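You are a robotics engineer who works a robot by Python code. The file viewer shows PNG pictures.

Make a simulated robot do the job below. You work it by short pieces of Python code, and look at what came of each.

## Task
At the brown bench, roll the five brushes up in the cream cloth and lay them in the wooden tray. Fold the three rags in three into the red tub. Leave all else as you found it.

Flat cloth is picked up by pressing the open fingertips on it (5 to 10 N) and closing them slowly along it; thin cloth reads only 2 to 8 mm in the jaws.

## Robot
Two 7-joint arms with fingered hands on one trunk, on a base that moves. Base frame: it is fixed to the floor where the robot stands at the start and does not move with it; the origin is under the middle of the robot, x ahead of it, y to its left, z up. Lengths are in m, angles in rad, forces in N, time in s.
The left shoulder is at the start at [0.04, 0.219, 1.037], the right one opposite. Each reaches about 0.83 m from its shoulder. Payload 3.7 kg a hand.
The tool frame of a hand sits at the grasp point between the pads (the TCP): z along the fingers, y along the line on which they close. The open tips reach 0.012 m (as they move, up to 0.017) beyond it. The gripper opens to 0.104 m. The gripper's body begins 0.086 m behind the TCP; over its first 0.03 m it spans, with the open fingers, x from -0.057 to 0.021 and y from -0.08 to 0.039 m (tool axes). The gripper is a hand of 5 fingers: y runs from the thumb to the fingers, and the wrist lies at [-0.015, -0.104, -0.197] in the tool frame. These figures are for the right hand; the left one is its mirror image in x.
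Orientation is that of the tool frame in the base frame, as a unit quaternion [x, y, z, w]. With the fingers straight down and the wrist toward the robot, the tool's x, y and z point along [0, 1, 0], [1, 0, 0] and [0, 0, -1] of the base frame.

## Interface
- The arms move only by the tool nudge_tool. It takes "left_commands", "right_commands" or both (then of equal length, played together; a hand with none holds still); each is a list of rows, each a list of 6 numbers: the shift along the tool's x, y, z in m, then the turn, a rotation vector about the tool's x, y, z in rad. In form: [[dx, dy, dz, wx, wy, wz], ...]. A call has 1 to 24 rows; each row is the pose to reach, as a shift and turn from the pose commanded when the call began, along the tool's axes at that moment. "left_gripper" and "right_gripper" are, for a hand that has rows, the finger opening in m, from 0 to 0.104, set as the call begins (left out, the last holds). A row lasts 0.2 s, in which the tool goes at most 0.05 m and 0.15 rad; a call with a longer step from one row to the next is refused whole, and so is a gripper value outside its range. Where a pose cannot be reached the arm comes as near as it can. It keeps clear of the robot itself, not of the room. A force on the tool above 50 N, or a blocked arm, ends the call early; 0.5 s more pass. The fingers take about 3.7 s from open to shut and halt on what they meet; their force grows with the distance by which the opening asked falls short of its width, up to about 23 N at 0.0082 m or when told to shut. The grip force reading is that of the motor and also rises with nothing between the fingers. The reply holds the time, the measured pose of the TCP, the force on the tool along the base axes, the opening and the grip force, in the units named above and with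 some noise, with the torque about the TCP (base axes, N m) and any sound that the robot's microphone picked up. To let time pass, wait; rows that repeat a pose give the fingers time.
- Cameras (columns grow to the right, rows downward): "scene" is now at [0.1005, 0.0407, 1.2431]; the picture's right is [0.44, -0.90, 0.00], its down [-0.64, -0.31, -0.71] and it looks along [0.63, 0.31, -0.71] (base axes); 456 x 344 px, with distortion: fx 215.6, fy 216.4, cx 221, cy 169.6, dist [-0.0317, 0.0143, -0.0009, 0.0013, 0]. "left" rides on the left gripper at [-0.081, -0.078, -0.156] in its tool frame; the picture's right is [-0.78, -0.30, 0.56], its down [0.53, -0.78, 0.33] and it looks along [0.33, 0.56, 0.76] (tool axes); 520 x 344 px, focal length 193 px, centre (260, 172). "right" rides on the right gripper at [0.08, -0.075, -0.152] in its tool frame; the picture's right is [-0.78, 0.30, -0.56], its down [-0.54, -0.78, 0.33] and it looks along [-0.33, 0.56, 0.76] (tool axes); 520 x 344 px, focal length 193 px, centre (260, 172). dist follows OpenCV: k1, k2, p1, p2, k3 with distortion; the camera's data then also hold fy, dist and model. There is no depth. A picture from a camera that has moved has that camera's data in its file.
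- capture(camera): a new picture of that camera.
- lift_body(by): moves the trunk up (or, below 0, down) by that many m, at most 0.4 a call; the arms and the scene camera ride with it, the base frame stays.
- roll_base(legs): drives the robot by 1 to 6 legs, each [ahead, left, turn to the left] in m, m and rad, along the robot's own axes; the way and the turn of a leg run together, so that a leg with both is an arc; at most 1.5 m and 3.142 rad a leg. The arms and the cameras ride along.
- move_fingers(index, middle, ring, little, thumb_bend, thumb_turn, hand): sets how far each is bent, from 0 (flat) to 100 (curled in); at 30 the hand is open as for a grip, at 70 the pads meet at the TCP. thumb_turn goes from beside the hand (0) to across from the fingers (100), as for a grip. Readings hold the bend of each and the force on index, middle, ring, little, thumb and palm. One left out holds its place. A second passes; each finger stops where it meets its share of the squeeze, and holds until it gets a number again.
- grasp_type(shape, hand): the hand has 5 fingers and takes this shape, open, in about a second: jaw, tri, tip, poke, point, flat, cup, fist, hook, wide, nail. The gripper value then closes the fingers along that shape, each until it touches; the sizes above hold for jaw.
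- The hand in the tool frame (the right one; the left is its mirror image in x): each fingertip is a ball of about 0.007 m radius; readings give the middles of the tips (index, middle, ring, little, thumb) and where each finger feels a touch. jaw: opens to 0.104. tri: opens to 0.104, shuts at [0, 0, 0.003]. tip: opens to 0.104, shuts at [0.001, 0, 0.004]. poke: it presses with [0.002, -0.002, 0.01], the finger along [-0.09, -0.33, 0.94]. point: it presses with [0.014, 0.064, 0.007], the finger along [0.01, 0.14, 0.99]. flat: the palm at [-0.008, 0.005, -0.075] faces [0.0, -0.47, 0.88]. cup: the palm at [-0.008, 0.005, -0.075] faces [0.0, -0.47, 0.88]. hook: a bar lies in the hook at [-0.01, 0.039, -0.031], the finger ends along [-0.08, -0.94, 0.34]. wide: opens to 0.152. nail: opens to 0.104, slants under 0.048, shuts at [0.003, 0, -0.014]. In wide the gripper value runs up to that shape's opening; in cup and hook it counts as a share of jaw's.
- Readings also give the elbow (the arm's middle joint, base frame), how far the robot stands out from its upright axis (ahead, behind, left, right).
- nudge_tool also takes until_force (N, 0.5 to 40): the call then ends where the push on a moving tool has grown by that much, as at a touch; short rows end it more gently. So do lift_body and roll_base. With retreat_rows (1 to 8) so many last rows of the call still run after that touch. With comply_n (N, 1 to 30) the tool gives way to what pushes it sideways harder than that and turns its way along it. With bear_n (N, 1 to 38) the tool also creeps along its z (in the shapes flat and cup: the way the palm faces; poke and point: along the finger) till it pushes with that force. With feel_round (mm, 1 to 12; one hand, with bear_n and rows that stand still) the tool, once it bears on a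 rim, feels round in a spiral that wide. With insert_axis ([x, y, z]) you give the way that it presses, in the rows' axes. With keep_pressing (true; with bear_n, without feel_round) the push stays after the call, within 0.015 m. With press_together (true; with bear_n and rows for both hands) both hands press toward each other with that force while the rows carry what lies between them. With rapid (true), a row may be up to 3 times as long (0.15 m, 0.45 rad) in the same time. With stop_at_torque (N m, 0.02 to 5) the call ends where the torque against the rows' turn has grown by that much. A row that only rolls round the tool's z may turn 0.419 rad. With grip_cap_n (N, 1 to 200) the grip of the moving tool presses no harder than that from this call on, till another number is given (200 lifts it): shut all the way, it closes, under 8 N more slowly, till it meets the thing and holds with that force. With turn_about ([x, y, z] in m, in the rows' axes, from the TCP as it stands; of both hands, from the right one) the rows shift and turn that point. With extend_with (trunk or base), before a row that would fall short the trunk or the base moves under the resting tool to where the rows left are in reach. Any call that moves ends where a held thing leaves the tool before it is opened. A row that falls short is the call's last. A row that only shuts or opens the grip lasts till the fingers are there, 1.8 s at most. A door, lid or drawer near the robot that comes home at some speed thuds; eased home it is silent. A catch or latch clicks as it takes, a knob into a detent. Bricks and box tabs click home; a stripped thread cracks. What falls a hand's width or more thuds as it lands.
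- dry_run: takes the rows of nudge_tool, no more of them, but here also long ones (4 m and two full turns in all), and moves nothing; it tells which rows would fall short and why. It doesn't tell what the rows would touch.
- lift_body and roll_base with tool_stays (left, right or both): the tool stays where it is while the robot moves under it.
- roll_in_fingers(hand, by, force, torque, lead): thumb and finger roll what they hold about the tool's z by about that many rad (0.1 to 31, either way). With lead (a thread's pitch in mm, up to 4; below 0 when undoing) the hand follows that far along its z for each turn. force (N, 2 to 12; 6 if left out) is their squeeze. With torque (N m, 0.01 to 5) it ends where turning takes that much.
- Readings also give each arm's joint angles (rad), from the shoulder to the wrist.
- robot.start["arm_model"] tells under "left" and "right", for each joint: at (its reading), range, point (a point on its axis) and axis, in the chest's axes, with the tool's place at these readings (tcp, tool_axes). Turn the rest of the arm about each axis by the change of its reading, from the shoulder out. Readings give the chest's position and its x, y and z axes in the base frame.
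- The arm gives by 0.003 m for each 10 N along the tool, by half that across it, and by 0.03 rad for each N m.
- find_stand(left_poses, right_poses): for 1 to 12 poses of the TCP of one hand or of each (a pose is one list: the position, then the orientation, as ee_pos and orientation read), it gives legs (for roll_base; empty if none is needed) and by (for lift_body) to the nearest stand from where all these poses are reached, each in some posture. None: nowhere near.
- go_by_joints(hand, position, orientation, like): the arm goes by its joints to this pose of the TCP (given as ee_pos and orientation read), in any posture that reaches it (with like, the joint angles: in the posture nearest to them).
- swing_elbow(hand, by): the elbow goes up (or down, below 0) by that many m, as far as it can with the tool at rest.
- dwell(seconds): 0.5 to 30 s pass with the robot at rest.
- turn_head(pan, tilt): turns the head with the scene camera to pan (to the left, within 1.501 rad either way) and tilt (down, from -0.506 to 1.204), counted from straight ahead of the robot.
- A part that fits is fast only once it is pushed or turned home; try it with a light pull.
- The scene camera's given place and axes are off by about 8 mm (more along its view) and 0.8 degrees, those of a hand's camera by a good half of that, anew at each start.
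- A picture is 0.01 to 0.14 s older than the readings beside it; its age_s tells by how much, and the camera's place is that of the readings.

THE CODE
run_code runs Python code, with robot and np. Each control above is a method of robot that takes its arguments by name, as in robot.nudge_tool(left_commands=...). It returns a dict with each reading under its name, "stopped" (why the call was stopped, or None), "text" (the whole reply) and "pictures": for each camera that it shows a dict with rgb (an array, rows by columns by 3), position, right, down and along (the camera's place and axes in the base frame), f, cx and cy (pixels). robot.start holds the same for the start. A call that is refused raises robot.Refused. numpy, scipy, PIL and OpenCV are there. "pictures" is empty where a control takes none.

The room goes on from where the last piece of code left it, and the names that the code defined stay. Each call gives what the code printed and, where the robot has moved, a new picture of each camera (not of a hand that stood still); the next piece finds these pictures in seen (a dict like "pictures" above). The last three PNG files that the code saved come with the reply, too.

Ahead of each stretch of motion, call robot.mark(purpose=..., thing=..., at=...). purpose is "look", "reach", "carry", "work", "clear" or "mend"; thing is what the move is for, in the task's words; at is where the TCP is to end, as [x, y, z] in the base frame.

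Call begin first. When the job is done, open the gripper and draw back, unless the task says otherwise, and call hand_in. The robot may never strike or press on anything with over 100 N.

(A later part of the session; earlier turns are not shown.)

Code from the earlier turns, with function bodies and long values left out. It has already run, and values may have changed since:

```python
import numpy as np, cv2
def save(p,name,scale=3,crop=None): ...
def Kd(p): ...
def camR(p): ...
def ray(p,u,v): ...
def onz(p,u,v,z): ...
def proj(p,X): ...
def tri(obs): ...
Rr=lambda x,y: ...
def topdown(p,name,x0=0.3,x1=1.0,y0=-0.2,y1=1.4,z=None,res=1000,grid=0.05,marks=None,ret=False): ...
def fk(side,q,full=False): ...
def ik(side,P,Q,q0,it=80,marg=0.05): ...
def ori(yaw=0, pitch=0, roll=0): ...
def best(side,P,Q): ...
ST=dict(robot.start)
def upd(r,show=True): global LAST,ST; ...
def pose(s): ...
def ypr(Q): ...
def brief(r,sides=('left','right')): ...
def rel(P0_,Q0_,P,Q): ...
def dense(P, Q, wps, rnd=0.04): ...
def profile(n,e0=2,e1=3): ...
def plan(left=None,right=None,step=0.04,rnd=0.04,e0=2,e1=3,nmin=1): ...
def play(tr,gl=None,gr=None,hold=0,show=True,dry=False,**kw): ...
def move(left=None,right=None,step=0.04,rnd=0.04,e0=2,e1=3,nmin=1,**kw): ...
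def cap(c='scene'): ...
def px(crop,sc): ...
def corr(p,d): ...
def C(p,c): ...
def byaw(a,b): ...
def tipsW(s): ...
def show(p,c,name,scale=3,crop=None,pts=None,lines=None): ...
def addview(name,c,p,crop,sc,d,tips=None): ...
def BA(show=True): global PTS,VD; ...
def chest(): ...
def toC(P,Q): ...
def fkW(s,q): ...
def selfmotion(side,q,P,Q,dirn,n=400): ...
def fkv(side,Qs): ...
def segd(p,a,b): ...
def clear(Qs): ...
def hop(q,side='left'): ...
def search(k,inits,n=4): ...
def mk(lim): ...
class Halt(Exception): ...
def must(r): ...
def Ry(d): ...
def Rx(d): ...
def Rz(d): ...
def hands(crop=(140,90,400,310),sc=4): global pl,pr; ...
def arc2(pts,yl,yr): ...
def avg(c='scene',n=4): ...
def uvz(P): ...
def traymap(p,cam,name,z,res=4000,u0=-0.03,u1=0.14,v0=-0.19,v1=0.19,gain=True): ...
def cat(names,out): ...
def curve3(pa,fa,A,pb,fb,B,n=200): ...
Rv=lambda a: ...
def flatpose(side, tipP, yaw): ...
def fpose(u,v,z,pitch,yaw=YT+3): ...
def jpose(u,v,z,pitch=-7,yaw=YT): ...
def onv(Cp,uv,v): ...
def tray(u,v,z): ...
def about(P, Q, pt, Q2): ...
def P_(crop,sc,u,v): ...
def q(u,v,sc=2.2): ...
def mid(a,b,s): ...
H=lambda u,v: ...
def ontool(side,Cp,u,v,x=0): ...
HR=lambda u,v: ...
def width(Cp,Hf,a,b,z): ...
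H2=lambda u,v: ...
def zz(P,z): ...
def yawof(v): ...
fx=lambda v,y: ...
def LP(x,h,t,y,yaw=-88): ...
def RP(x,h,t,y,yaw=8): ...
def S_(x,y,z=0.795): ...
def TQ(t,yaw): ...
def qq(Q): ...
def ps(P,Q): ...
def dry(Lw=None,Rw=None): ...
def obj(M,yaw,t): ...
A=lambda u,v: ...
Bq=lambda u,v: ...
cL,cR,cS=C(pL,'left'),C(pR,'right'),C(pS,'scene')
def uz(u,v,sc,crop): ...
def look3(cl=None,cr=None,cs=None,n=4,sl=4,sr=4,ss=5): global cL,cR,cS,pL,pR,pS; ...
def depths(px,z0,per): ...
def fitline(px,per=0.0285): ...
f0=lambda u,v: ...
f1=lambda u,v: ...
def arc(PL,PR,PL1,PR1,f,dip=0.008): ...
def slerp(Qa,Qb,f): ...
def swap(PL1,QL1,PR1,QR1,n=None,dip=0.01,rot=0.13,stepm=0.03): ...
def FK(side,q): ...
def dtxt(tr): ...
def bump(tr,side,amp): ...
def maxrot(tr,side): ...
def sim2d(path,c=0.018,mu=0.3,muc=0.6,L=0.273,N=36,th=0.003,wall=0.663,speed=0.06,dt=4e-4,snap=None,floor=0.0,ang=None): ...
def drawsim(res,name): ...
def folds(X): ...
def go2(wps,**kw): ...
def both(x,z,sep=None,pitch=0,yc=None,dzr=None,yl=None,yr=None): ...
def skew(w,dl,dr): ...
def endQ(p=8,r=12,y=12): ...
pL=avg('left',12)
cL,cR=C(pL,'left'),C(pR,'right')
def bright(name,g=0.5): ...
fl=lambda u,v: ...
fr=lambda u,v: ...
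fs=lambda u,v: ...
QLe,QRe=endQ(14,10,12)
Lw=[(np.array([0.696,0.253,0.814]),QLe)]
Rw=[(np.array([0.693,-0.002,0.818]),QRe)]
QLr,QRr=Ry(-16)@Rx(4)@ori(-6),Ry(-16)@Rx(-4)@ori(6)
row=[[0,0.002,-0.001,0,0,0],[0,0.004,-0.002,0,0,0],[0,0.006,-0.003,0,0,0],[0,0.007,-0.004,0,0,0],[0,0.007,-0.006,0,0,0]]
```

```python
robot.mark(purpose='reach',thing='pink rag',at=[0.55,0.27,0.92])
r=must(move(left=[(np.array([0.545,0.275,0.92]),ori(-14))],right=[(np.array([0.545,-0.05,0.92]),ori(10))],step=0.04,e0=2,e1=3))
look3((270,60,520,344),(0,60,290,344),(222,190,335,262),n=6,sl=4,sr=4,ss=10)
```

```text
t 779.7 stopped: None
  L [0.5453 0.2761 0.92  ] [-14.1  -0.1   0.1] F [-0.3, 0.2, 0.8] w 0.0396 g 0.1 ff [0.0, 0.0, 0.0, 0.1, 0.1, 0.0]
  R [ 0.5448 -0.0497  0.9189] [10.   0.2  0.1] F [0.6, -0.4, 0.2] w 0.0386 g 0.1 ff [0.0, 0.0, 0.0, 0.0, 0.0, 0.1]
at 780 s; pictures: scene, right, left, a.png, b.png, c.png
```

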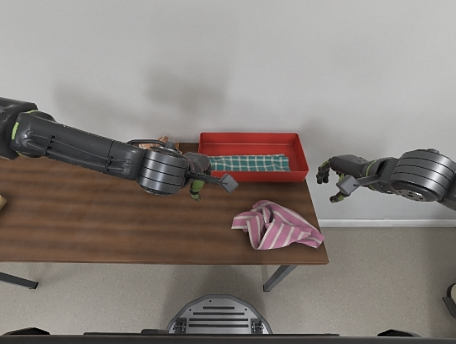

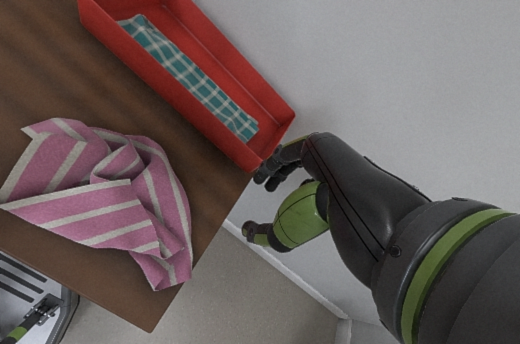

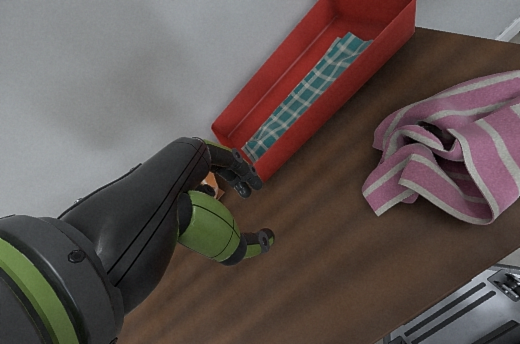

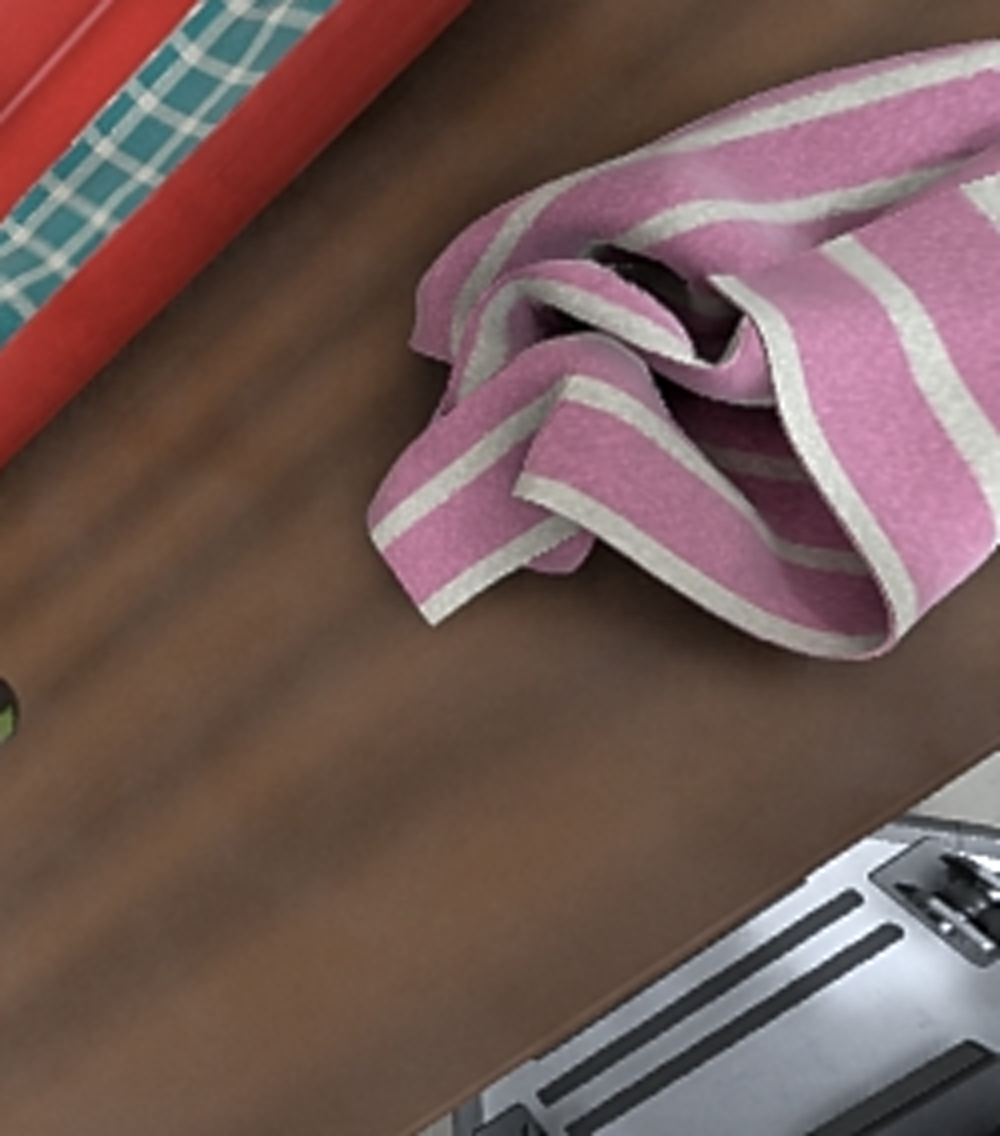

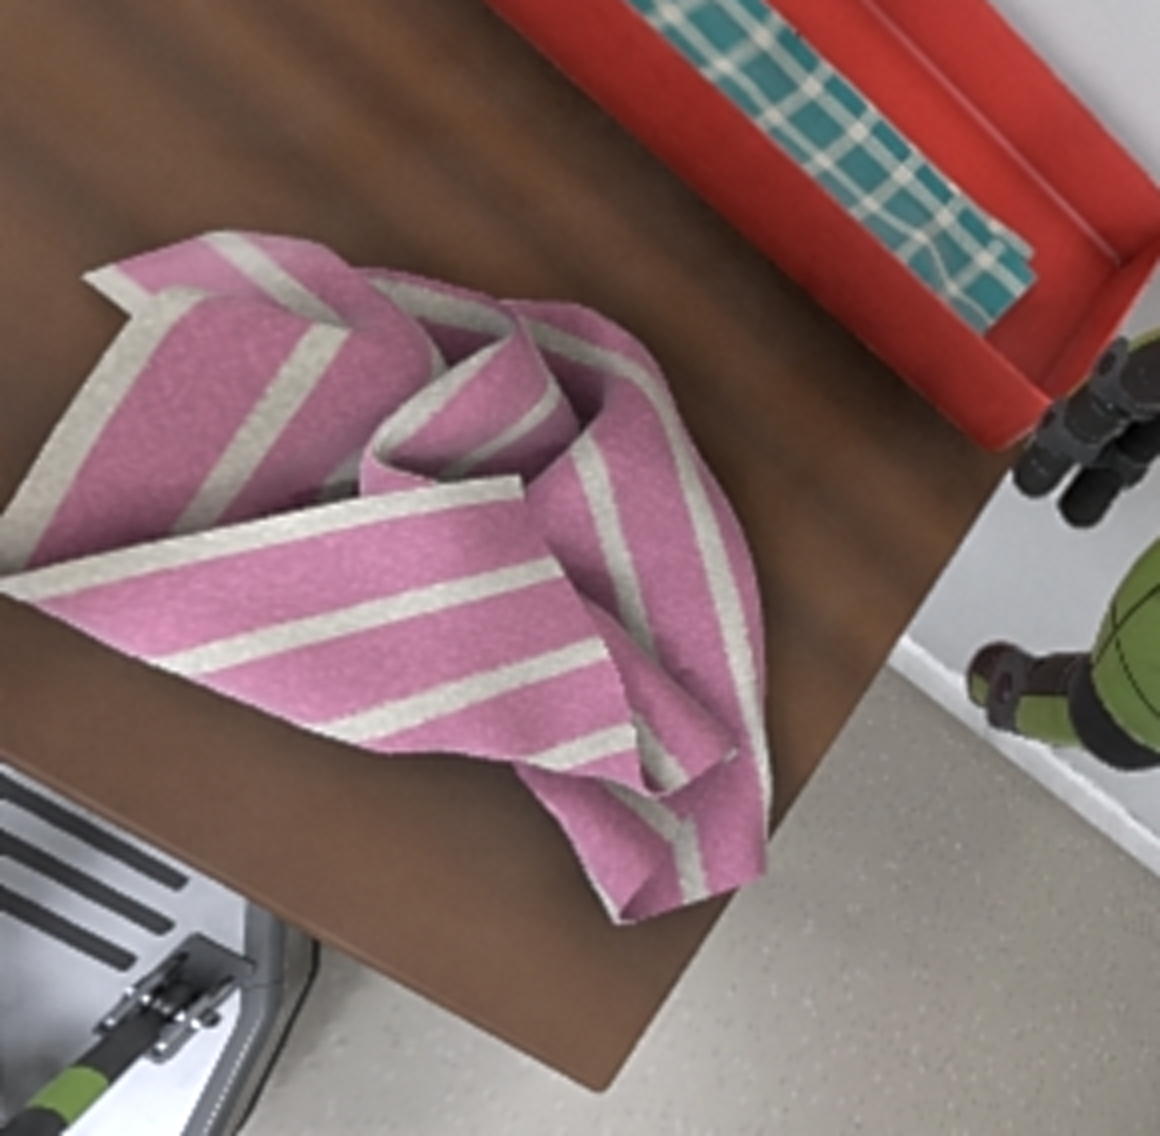

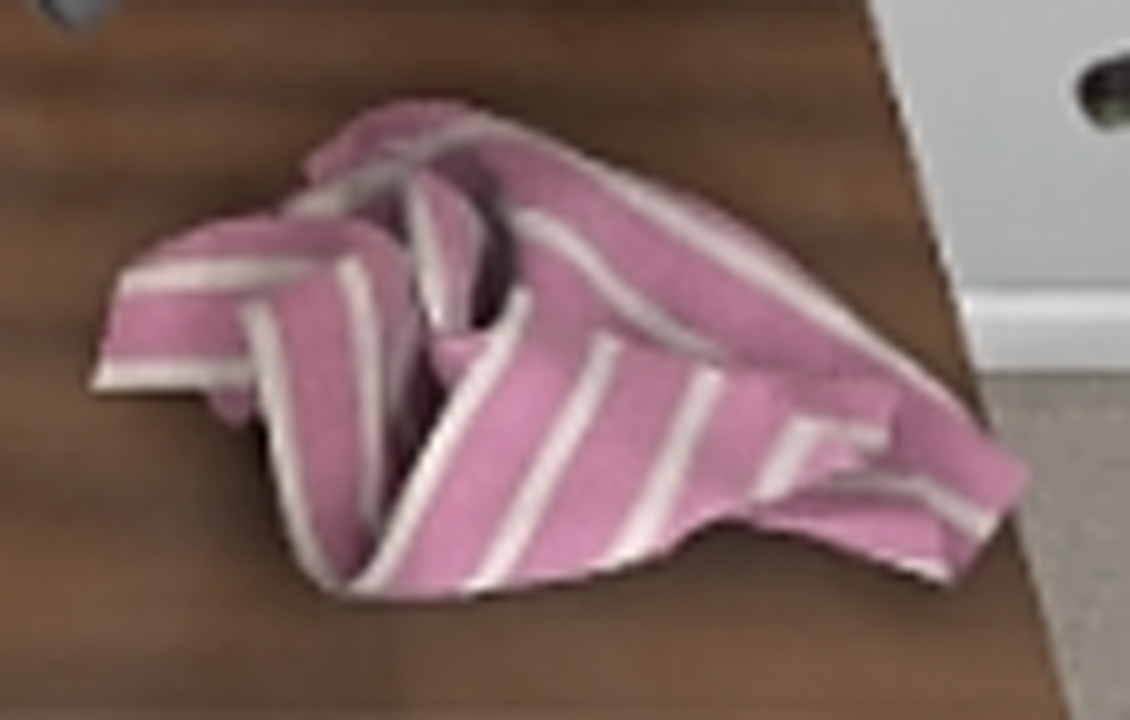

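```python
fl=lambda u,v:(cL,*uz(u,v,4,(270,60)));fr=lambda u,v:(cR,*uz(u,v,4,(0,60)));fs=lambda u,v:(cS,*uz(u,v,10,(222,190)))
def T3(n,*o): X,e=tri(list(o));print(n,X.round(4),e);return X
P1=T3('P1',fl(432,626),fr(83,276));T3('P1 s',fl(432,626),fr(83,276),fs(92,390))
T3('P1 stripe2 end',fl(378,542),fr(217,235),fs(122,282))
P3=T3('P3',fl(708,277),fr(521,476));T3('P3 s',fl(708,277),fr(521,476),fs(520,285))
T3('P3 stripe2 end',fl(838,241),fr(557,568),fs(612,338))
T3('P3 stripe3 end',fl(975,181),fr(603,648),fs(715,372))
T3('P2 fold',fl(515,492),fr(165,292),fs(245,305))
T3('loop',fl(880,655),fs(345,597))
# hem curves by epipolar search
def curve(ptsA,fa,ptsB,fb):
    B=np.array(ptsB,float);s=np.linspace(0,len(B)-1,300);Bu=np.interp(s,range(len(B)),B[:,0]);Bv=np.interp(s,range(len(B)),B[:,1])
    for a in ptsA:
        rs=[tri([fa(*a),fb(u,v)]) for u,v in zip(Bu,Bv)];k=int(np.argmin([r_[1][0] for r_ in rs]));print('  ',a,rs[k][0].round(4),rs[k][1][0],round(s[k],2))
print('hem from P3');curve([(735,300),(755,325),(770,365),(780,415),(815,475),(860,540)],fl,[(521,476),(440,482),(360,497),(250,523),(120,556),(0,580)],fr)
print('hem from P1');curve([(470,600),(520,568),(560,540)],fl,[(92,390),(160,390),(245,388)],fs)
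print('stripe2 from P1');curve([(420,510),(470,465),(520,425)],fl,[(217,235),(250,262),(290,292),(330,318)],fr)
print('stripe2 from P3');curve([(870,272),(905,315),(925,365),(965,435)],fl,[(557,568),(450,587),(350,615),(170,665)],fr)
T3('ridge top',fl(605,335),fr(400,320),fs(370,222))
```

```text
P1 [0.497  0.1958 0.7737] [0.0005, 0.0005]
P1 s [0.4973 0.1962 0.7732] [0.0008, 0.0004, 0.0006]
P1 stripe2 end [0.5268 0.1871 0.7805] [0.0015, 0.0005, 0.0015]
P3 [0.5169 0.0726 0.7996] [0.0017, 0.0017]
P3 s [0.5173 0.073  0.8004] [0.0023, 0.0013, 0.0012]
P3 stripe2 end [0.5039 0.0465 0.7932] [0.0021, 0.0011, 0.0016]
P3 stripe3 end [0.4934 0.0191 0.793 ] [0.0019, 0.0008, 0.0016]
P2 fold [0.4996 0.1564 0.8231] [0.001, 0.0027, 0.0019]
loop [0.4289 0.1334 0.8002] [0.0009, 0.0009]
hem from P3
   (735, 300) [0.5035 0.0811 0.811 ] 0.0 0.84
   (755, 325) [0.4954 0.086  0.8135] 0.0 1.35
   (770, 365) [0.4865 0.0925 0.8116] 0.0 1.99
   (780, 415) [0.4773 0.0997 0.8057] 0.0 2.49
   (815, 475) [0.463  0.108  0.8046] 0.0001 3.23
   (860, 540) [0.4476 0.1161 0.8047] 0.0001 4.0
hem from P1
   (470, 600) [0.4938 0.1826 0.7824] 0.0 0.74
   (520, 568) [0.4905 0.167  0.7914] 0.0 1.46
   (560, 540) [0.4886 0.1549 0.7967] 0.0 1.99
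stripe2 from P1
   (420, 510) [0.5233 0.1713 0.7878] 0.001 1.0
   (470, 465) [0.5147 0.1576 0.821 ] 0.0008 0.6
   (520, 425) [0.5099 0.1455 0.8377] 0.001 0.92
stripe2 from P3
   (870, 272) [0.4899 0.0555 0.8006] 0.0 0.62
   (905, 315) [0.4772 0.0639 0.8039] 0.0 1.24
   (925, 365) [0.4668 0.0711 0.8003] 0.0 1.82
   (965, 435) [0.4512 0.0812 0.7986] 0.0 2.41
ridge top [0.5182 0.1173 0.8363] [0.0066, 0.0046, 0.0049]
at 780 s; pictures: none, as the robot has not moved
```

```python
def thumbTCP(T,Q,w): return np.array(T)-Q@np.array([0,-(0.0075+w/2),0.0035])
for yw,pt,rl in ((-25,40,-10),(-35,40,-10),(-15,35,-10)):
    Q=ori(yw,pt,rl);h=np.array([np.cos(np.radians(yw)),np.sin(np.radians(yw)),0])
    Tin=np.array([0.5025,0.174,0.7895])
    print(yw,pt,rl,Q[:,2].round(2),Q[:,1].round(2),dry(Lw=[(thumbTCP(Tin-h*0.035+[0,0,0.03],Q,0.028),Q),(thumbTCP(Tin-h*0.028,Q,0.028),Q),(thumbTCP(Tin,Q,0.028),Q),(np.array([0.53,0.25,0.95]),ori(-15,20)),(np.array([0.55,0.32,1.19]),ori(-3,0,15))]))
    print('wrist',thumbTCP(Tin,Q,0.028)+Q@[0.015,-0.104,-0.197])
```

```text
-25 40 -10 [ 0.53 -0.39 -0.75] [ 0.74 -0.22  0.63] every row is in reach
wrist [0.342  0.2844 0.8859]
-35 40 -10 [ 0.45 -0.48 -0.75] [ 0.69 -0.35  0.63] every row is in reach
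wrist [0.3636 0.3106 0.8859]
-15 35 -10 [ 0.52 -0.29 -0.81] [ 0.82 -0.12  0.56] every row is in reach
wrist [0.3352 0.2551 0.902 ]
at 780 s; pictures: scene
```

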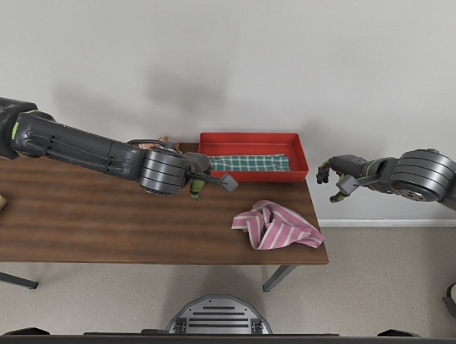

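```python
Qs=ori(-22,40,-10);h=np.array([np.cos(np.radians(-22)),np.sin(np.radians(-22)),0])
Tin=np.array([0.5025,0.174,0.7895])
robot.mark(purpose='reach',thing='pink rag',at=[float(x) for x in thumbTCP(Tin,Qs,0.028)])
r=must(move(left=[(thumbTCP(Tin-h*0.04+[0,0.01,0.05],Qs,0.028),ori(-21,35,-8)),(thumbTCP(Tin-h*0.032+[0,0,0.009],Qs,0.028),Qs)],gl=0.028,step=0.035,e0=2,e1=4))
cL0=cL;cR0=cR
look3((170,110,390,300),(0,90,150,230),(205,180,305,262),n=4,sl=6,sr=6,ss=10)
print(tipsW('left')[[0,1,4]],ST['left_elbow'])
```

```text
t 782.1 stopped: None
  L [0.4863 0.183  0.8145] [-21.9  40.2 -10.1] F [-0.1, -1.0, 0.6] w 0.0272 g 0.0 ff [0.0, 0.0, 0.1, 0.0, 0.1, 0.1]
[[0.5013 0.1694 0.8261]
 [0.5073 0.1851 0.8236]
 [0.4712 0.1862 0.798 ]] [0.433, 0.5319, 0.996]
at 782 s; pictures: scene, left, a.png, b.png, c.png
```

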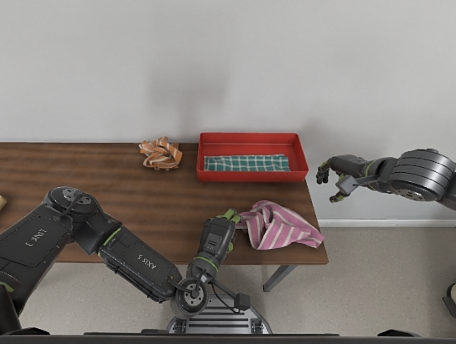

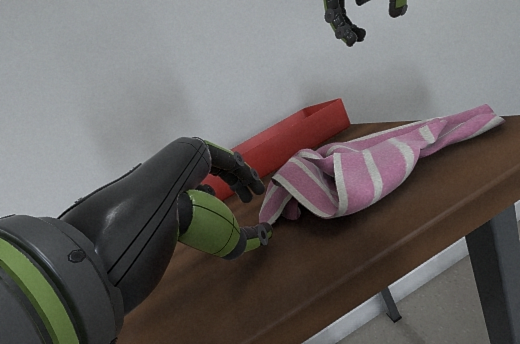

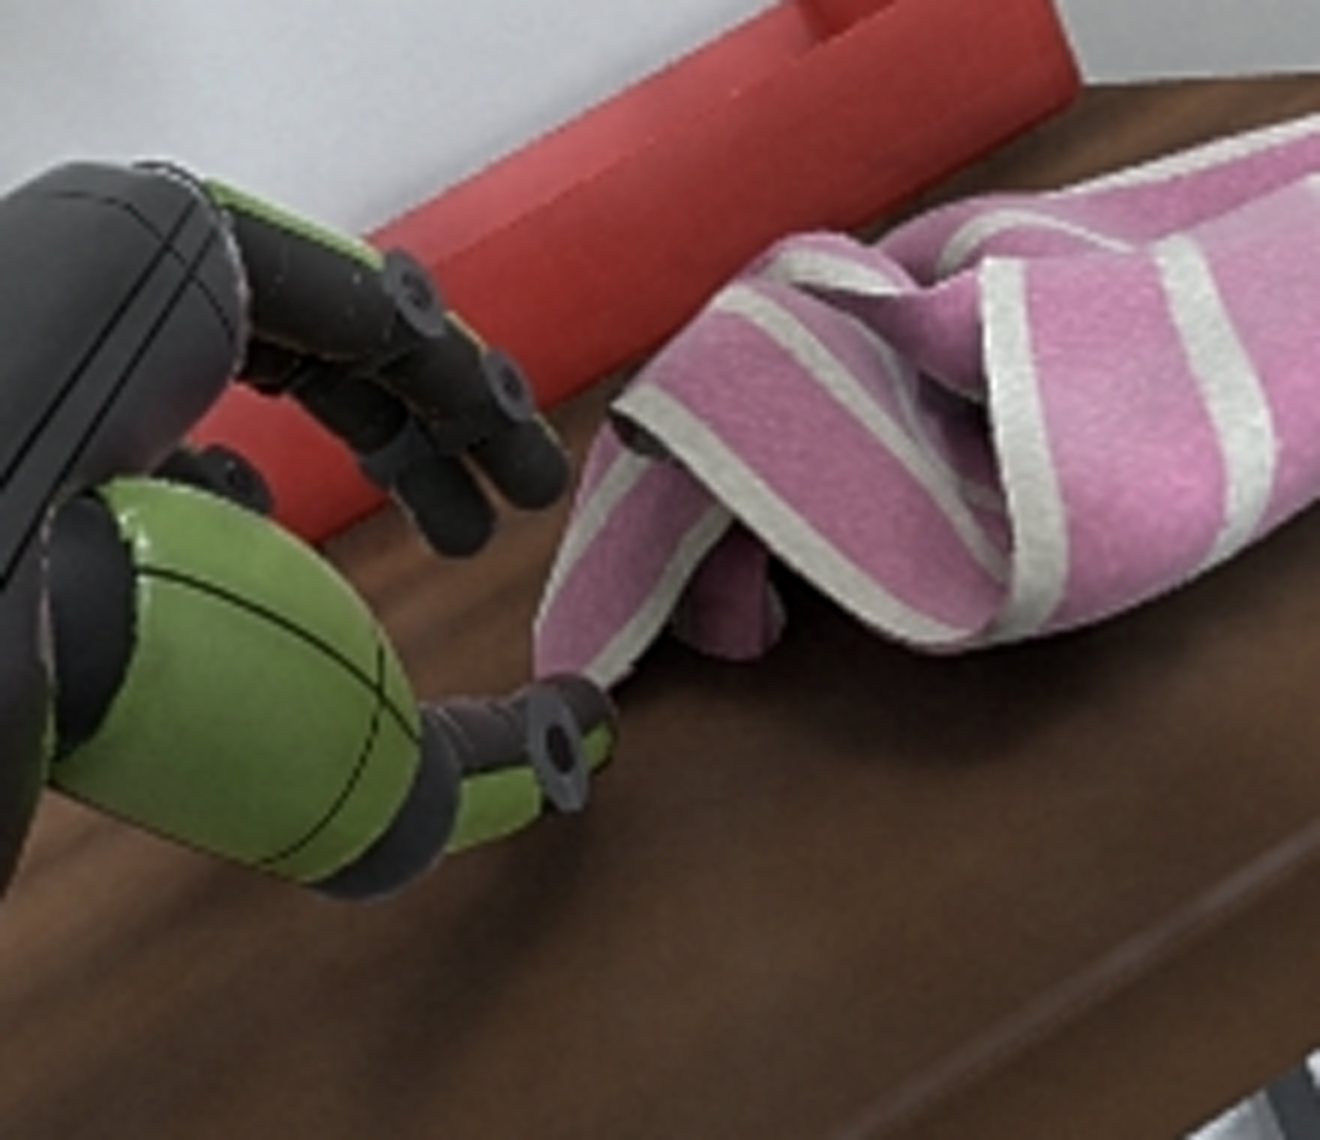

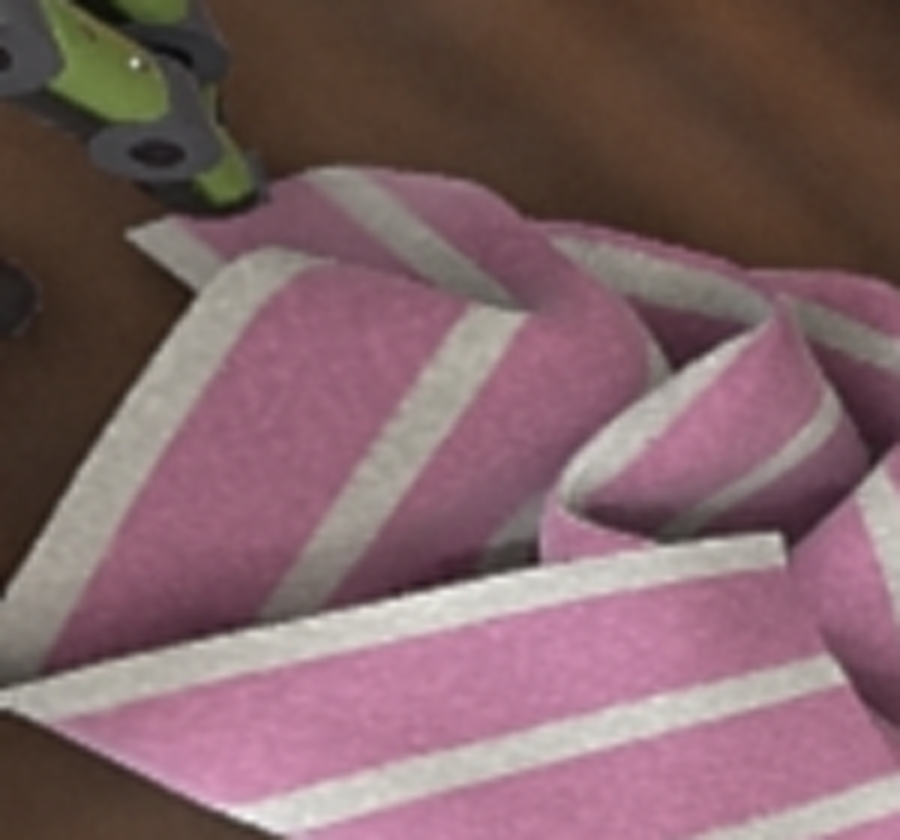

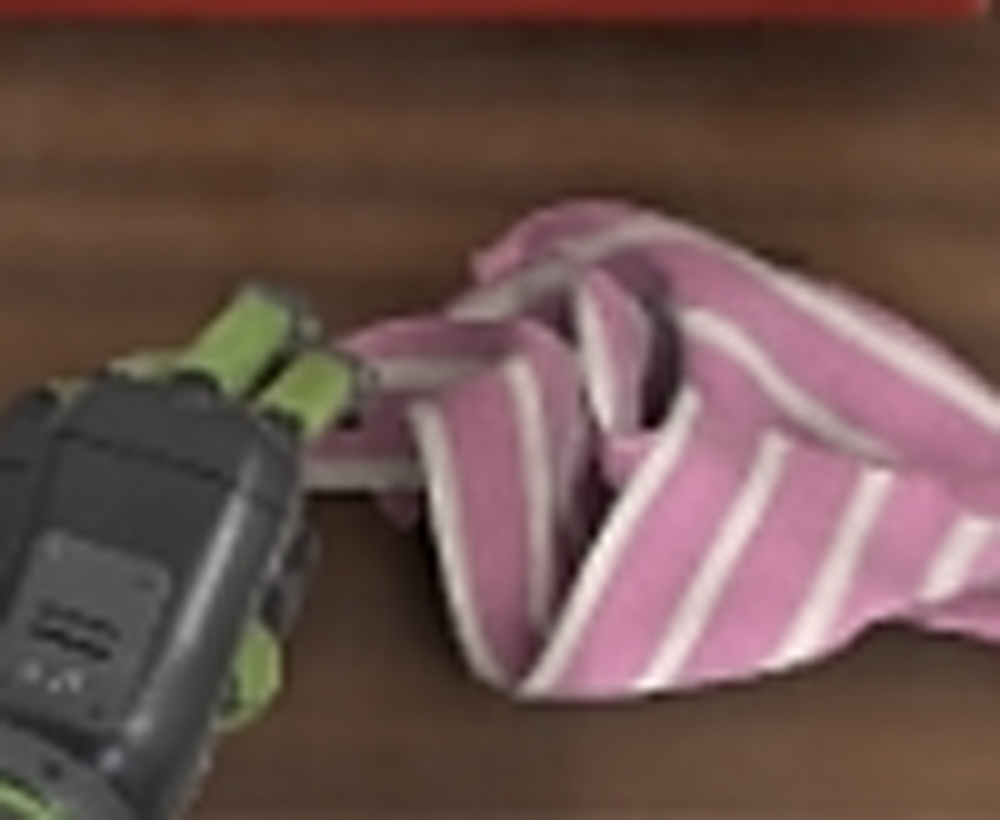

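```python
f0=lambda u,v:(cL0,*uz(u,v,4,(270,60)));f1=lambda u,v:(cL,*uz(u,v,6,(170,110)))
curve([(612,692),(635,668),(665,625),(700,562),(735,520)],f1,[(432,626),(470,600),(520,568),(560,543),(582,531)],f0)
T3('stripe2 end',f0(378,542),f1(535,622));T3('P2',f0(515,492),f1(612,408));T3('P3',f0(708,277),f1(982,258));T3('blob',f0(565,573),f1(745,657))
print(onz(*f1(745,657),0.783),onz(*f1(680,640),0.783),onz(*f0(432,626),0.784))
fr=lambda u,v:(cR,*uz(u,v,6,(0,90)))
print('R cam P1',tri([f0(432,626),fr(125,235)]))
show(pL,'left','a.png',12,(235,165,320,250),pts=[[0.5025,0.174,0.7895],[0.49,0.179,0.7895],[0.5025,0.174,0.782],[0.496,0.195,0.783]])
```

```text
(612, 692) [0.4924 0.1765 0.7866] 0.0001 1.38
   (635, 668) [0.4914 0.1709 0.7889] 0.0 1.74
   (665, 625) [0.4895 0.1628 0.794 ] 0.0 2.37
   (700, 562) [0.4865 0.1527 0.8023] 0.0 3.64
   (735, 520) [0.4856 0.1478 0.8053] 0.0035 3.97
stripe2 end [0.5231 0.1855 0.7902] [0.0026, 0.0026]
P2 [0.4993 0.1548 0.8285] [0.0032, 0.0032]
P3 [0.5117 0.0767 0.812 ] [0.0023, 0.0023]
blob [0.4831 0.1566 0.7841] [0.0025, 0.0025]
[0.4855 0.1539 0.783 ] [0.5014 0.1611 0.783 ] [0.4948 0.1963 0.784 ]
R cam P1 (array([0.4969, 0.1958, 0.7738]), [0.0004, 0.0004])
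at 782 s; pictures: a.png
```

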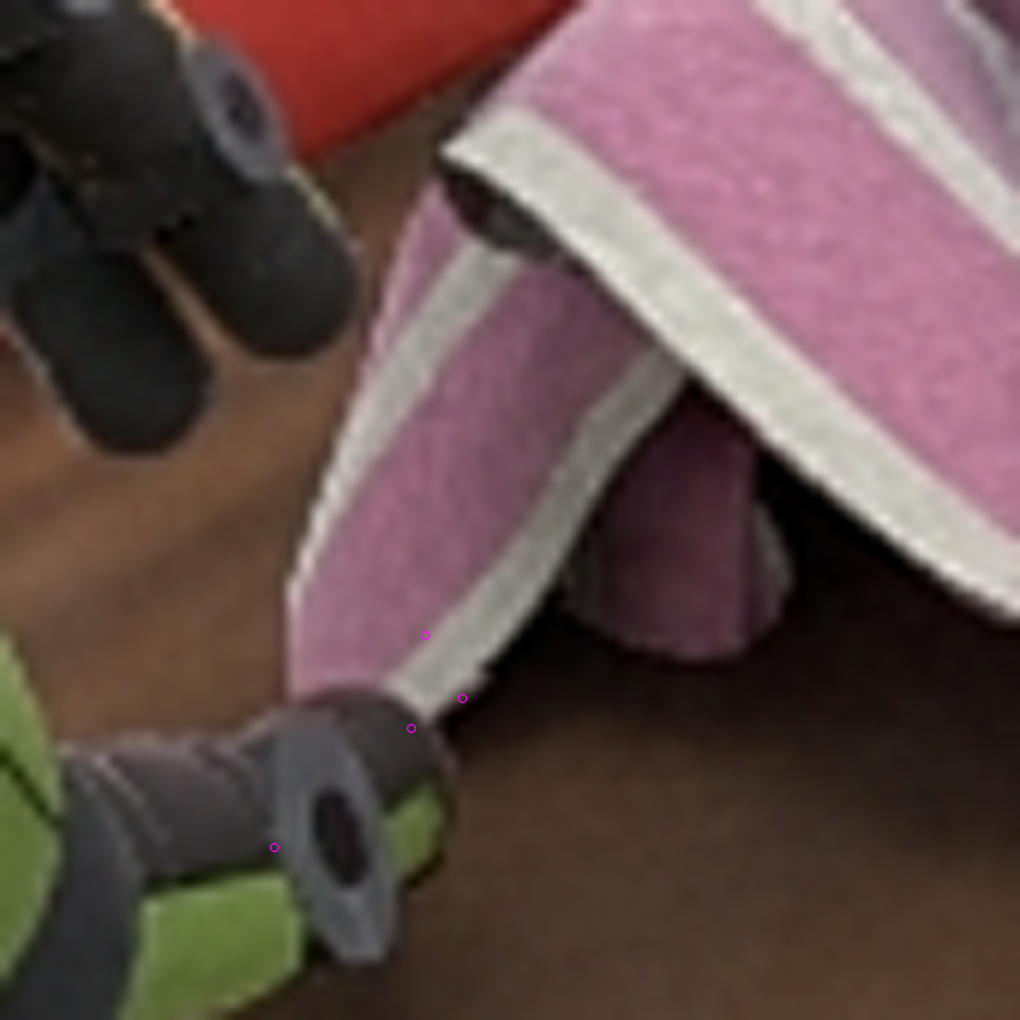

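```python
for yw,pt,rl in ((5,40,-15),(0,40,-20),(10,38,-15)):
    Q=ori(yw,pt,rl);T=np.array([0.501,0.1645,0.7892]);P=thumbTCP(T,Q,0.028)
    print(yw,pt,rl,[(P+Q@t).round(4) for t in np.array(ST['left_fingertips'])[[0,1]]],(P+Q@[-0.009,0.04,-0.04]).round(3),(P+Q@[0.055,0.03,-0.03]).round(3),(P+Q@[0.015,-0.104,-0.197]).round(3))
    print(dry(Lw=[(thumbTCP(T-[0.025,0,0],Q,0.028),Q),(P,Q),(thumbTCP(T+[0.004,0.014,0.003],Q,0.028),Q)]))
```

```text
5 40 -15 [array([0.5343, 0.1656, 0.8172]), array([0.5326, 0.1821, 0.8133])] [0.519 0.176 0.862] [0.513 0.234 0.832] [0.306 0.188 0.882]
every row is in reach
0 40 -20 [array([0.5343, 0.1651, 0.8173]), array([0.534 , 0.1813, 0.812 ])] [0.52  0.181 0.861] [0.519 0.236 0.826] [0.309 0.213 0.879]
every row is in reach
10 38 -15 [array([0.535 , 0.1684, 0.8161]), array([0.5319, 0.1846, 0.8122])] [0.521 0.178 0.861] [0.509 0.235 0.831] [0.308 0.173 0.889]
every row is in reach
at 782 s; pictures: scene
```

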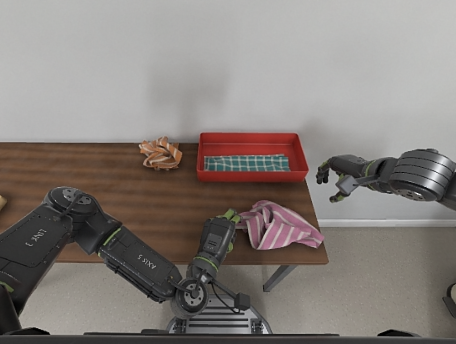

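```python
Qs=ori(5,40,-15)
robot.mark(purpose='reach',thing='pink rag',at=[float(x) for x in thumbTCP([0.501,0.1645,0.7892],Qs,0.03)])
r=must(move(left=[(thumbTCP([0.474,0.168,0.794],Qs,0.03),Qs)],gl=0.03,step=0.035,e0=1,e1=2,show=False))
F0=ST['left_wrist_force']
r=move(left=[(thumbTCP([0.474,0.167,0.784],Qs,0.03),Qs)],step=0.002,e0=0,e1=0,until_force=1.5)
print(F0,tipsW('left')[4],ST['left_finger forces'],ST['left_touch'])
pL=avg('left',3);show(pL,'left','a.png',12,(235,165,320,250))
```

```text
t 785.4 stopped: stopped in row 4 (left hand): the force on the tool changed by as much as was asked; the commanded pose now lies on the row's line, as far along as the tool got
  L [0.4895 0.173  0.8074] [  4.7  39.7 -14.9] F [0.3, -0.9, 1.6] w 0.0304 g 0.0 ff [0.0, 0.0, 0.0, 0.0, 0.7, 0.1]
[0.0, -0.7, 0.8] [0.4749 0.1677 0.792 ] [0.0, 0.0, 0.0, 0.0, 0.7, 0.1] [None, None, None, None, [0.0051, -0.0244, 0.0117]]
at 785 s; pictures: scene, left, a.png
```

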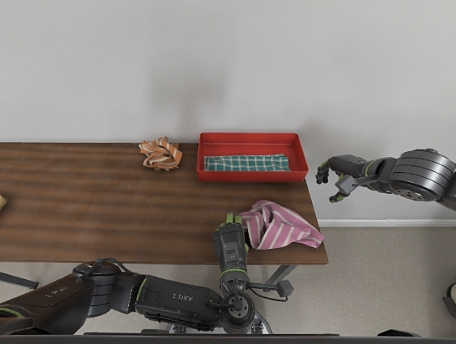

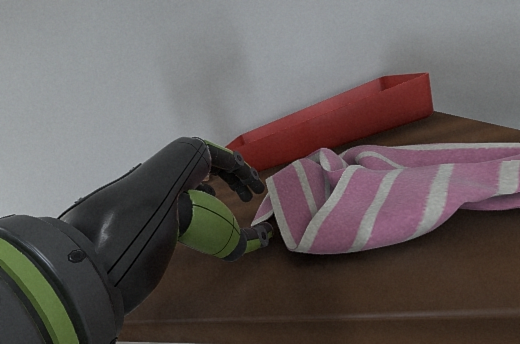

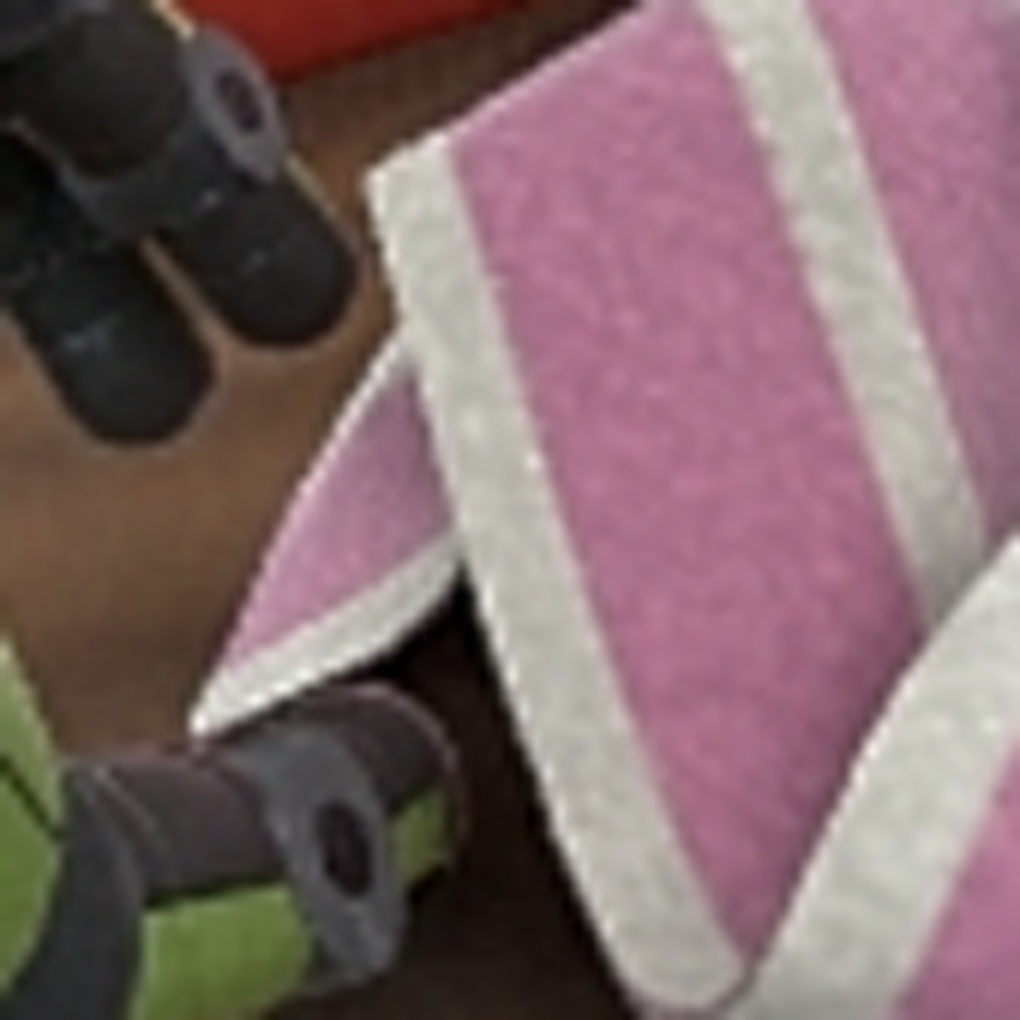

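```python
cL1=cL;cL=C(pL,'left');f1=lambda u,v:(cL1,*uz(u,v,6,(170,110)));f2=lambda u,v:(cL,*uz(u,v,12,(235,165)))
T3('P1',f0(432,626),f2(193,737));T3('P2',f0(515,492),f2(366,178))
curve([(290,700),(380,660),(425,618),(462,572)],f2,[(432,626),(470,600),(520,568),(560,543),(582,531)],f0)
print(tipsW('left')[[0,1,4]])
```

```text
P1 [0.4969 0.1937 0.7834] [0.0032, 0.0032]
P2 [0.5002 0.1562 0.8291] [0.0022, 0.0022]
   (290, 700) [0.4919 0.1769 0.7899] 0.0 1.38
   (380, 660) [0.4902 0.1668 0.793 ] 0.0 2.03
   (425, 618) [0.4887 0.1608 0.7969] 0.0 2.57
   (462, 572) [0.4873 0.1556 0.8011] 0.0 3.12
[[0.5095 0.1691 0.8205]
 [0.5081 0.1848 0.8152]
 [0.4749 0.1677 0.792 ]]
at 785 s; pictures: none, as the robot has not moved
```

```python
Qs=ori(12,41,-15)
r=must(move(left=[(thumbTCP([0.478,0.160,0.7925],Qs,0.03),Qs),(thumbTCP([0.490,0.159,0.7925],Qs,0.03),Qs),(thumbTCP([0.502,0.162,0.7925],Qs,0.03),Qs)],step=0.012,rnd=0.005,e0=1,e1=2))
print(tipsW('left')[[0,1,4]])
look3((235,165,320,250),(0,90,150,230),(205,180,305,262),n=3,sl=12,sr=6,ss=10)
```

```text
t 787.2 stopped: None
  L [0.515 0.17  0.809] [ 12.4  41.4 -14.7] F [-0.2, -0.7, 0.9] w 0.0314 g 0.0 ff [0.1, 0.1, 0.0, 0.0, 0.1, 0.0]
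[[0.535  0.1689 0.8226]
 [0.5315 0.1843 0.8174]
 [0.5007 0.1626 0.7921]]
at 787 s; pictures: scene, left, a.png, b.png, c.png
```

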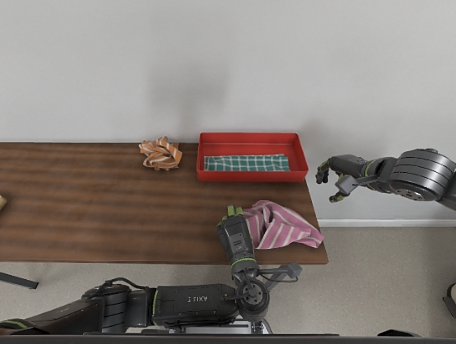

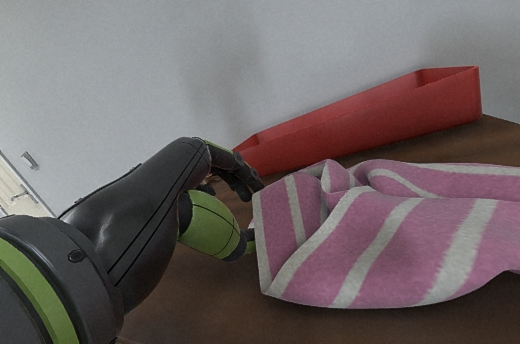

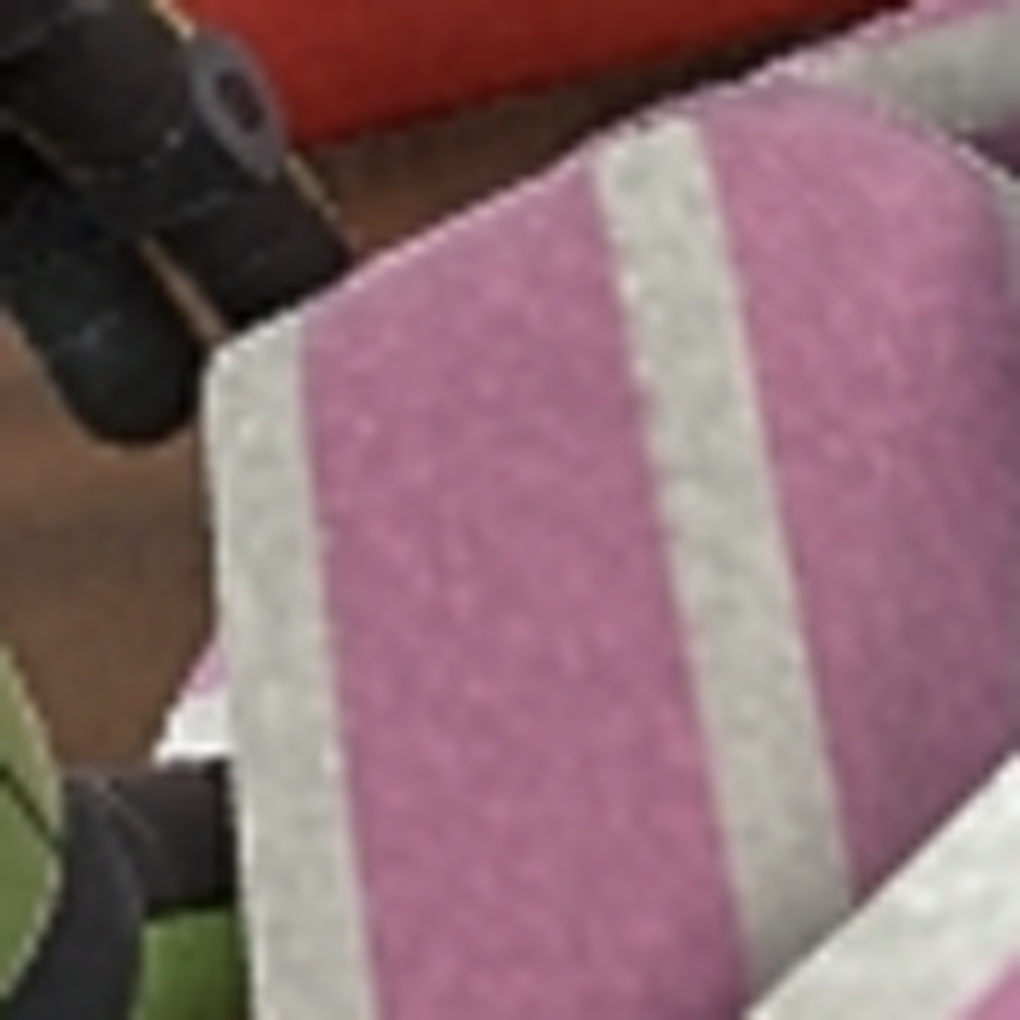

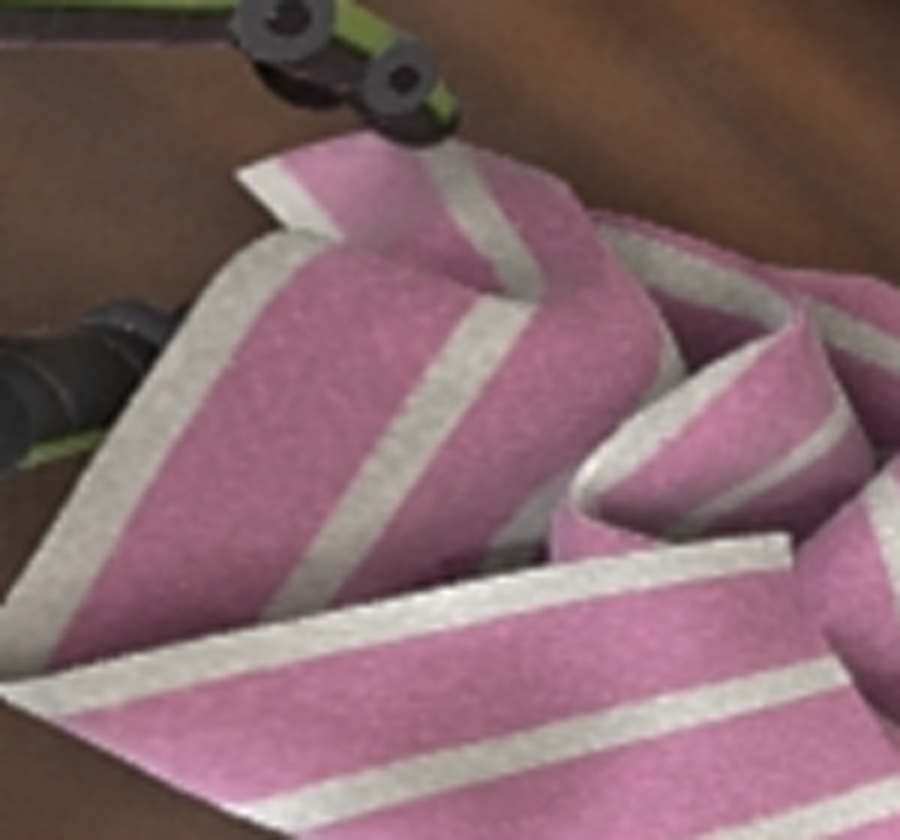

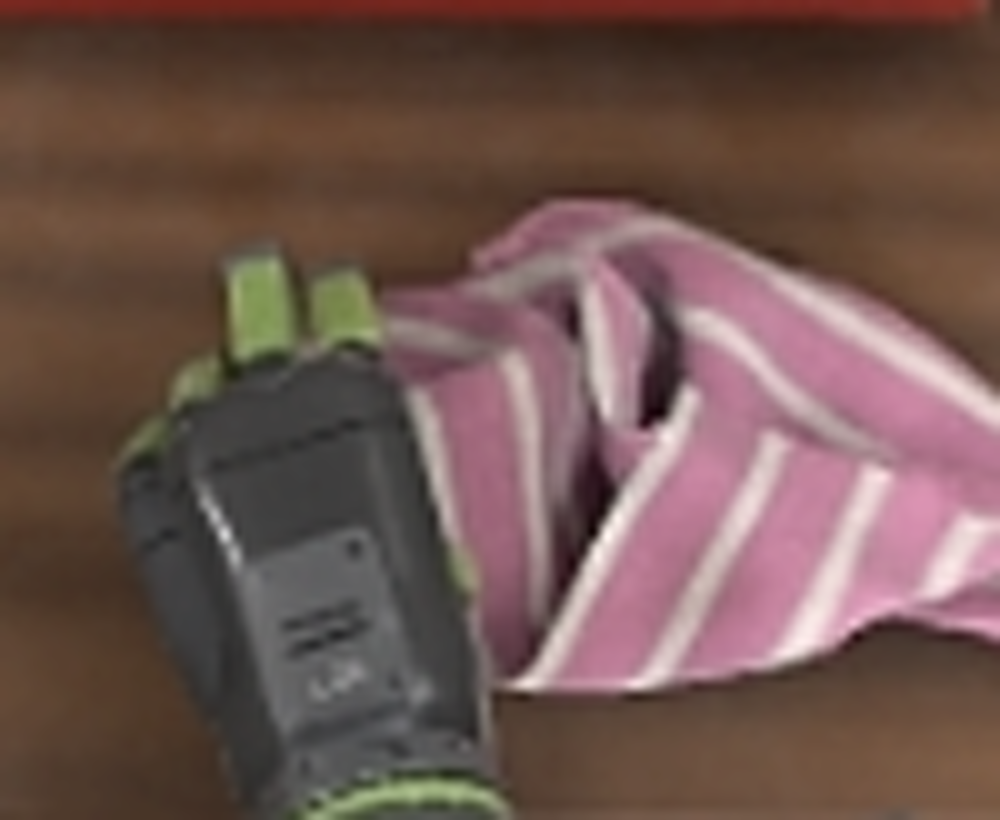

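```python
f2=lambda u,v:(cL,*uz(u,v,12,(235,165)));fr=lambda u,v:(cR,*uz(u,v,6,(0,90)))
T3('P1 now',f2(155,760),fr(237,175));T3('P1 before',(cL1,*uz(193,737,12,(235,165))) if False else f0(432,626),fr(125,235))
T3('P2',f2(207,365),fr(270,235))
for z in (0.78,0.785,0.79,0.795,0.80): print(z,onz(*fr(237,175),z).round(4),onz(*fr(305,228),z).round(4),onz(*fr(440,145),z).round(4))
print(proj(cR,tipsW('left')[[0,1,4]])*6-[0,540])
```

```text
P1 now [0.5138 0.1879 0.7902] [0.0001, 0.0001]
P1 before [0.4967 0.1958 0.7744] [0.0003, 0.0003]
P2 [0.499  0.1535 0.8326] [0.0011, 0.0011]
0.78 [0.5162 0.1941 0.78  ] [0.5158 0.1796 0.78  ] [0.5454 0.1827 0.78  ]
0.785 [0.515  0.1911 0.785 ] [0.5146 0.1769 0.785 ] [0.5437 0.1799 0.785 ]
0.79 [0.5138 0.1882 0.79  ] [0.5134 0.1742 0.79  ] [0.542  0.1771 0.79  ]
0.795 [0.5126 0.1852 0.795 ] [0.5122 0.1715 0.795 ] [0.5404 0.1743 0.795 ]
0.8 [0.5115 0.1822 0.8   ] [0.5111 0.1688 0.8   ] [0.5387 0.1716 0.8   ]
[[408.9292  93.4081]
 [315.7999  57.5886]
 [285.766  299.6863]]
at 787 s; pictures: none, as the robot has not moved
```

```python
Qs=ori(-12,41,-15)
r=must(move(left=[(thumbTCP([0.504,0.175,0.7925],Qs,0.03),Qs)],step=0.025,e0=1,e1=2))
print(tipsW('left')[[0,1,4]])
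look3((225,165,310,250),(0,90,150,230),(205,180,305,262),n=3,sl=12,sr=6,ss=10)
```

```text
t 789.1 stopped: None
  L [0.5188 0.1759 0.8095] [-12.2  41.  -15.3] F [-0.3, -1.1, 0.9] w 0.0314 g 0.1 ff [0.0, 0.0, 0.1, 0.0, 0.0, 0.0]
[[0.5366 0.1666 0.8231]
 [0.5398 0.182  0.8177]
 [0.5026 0.175  0.7927]]
at 789 s; pictures: scene, left, a.png, b.png, c.png
```

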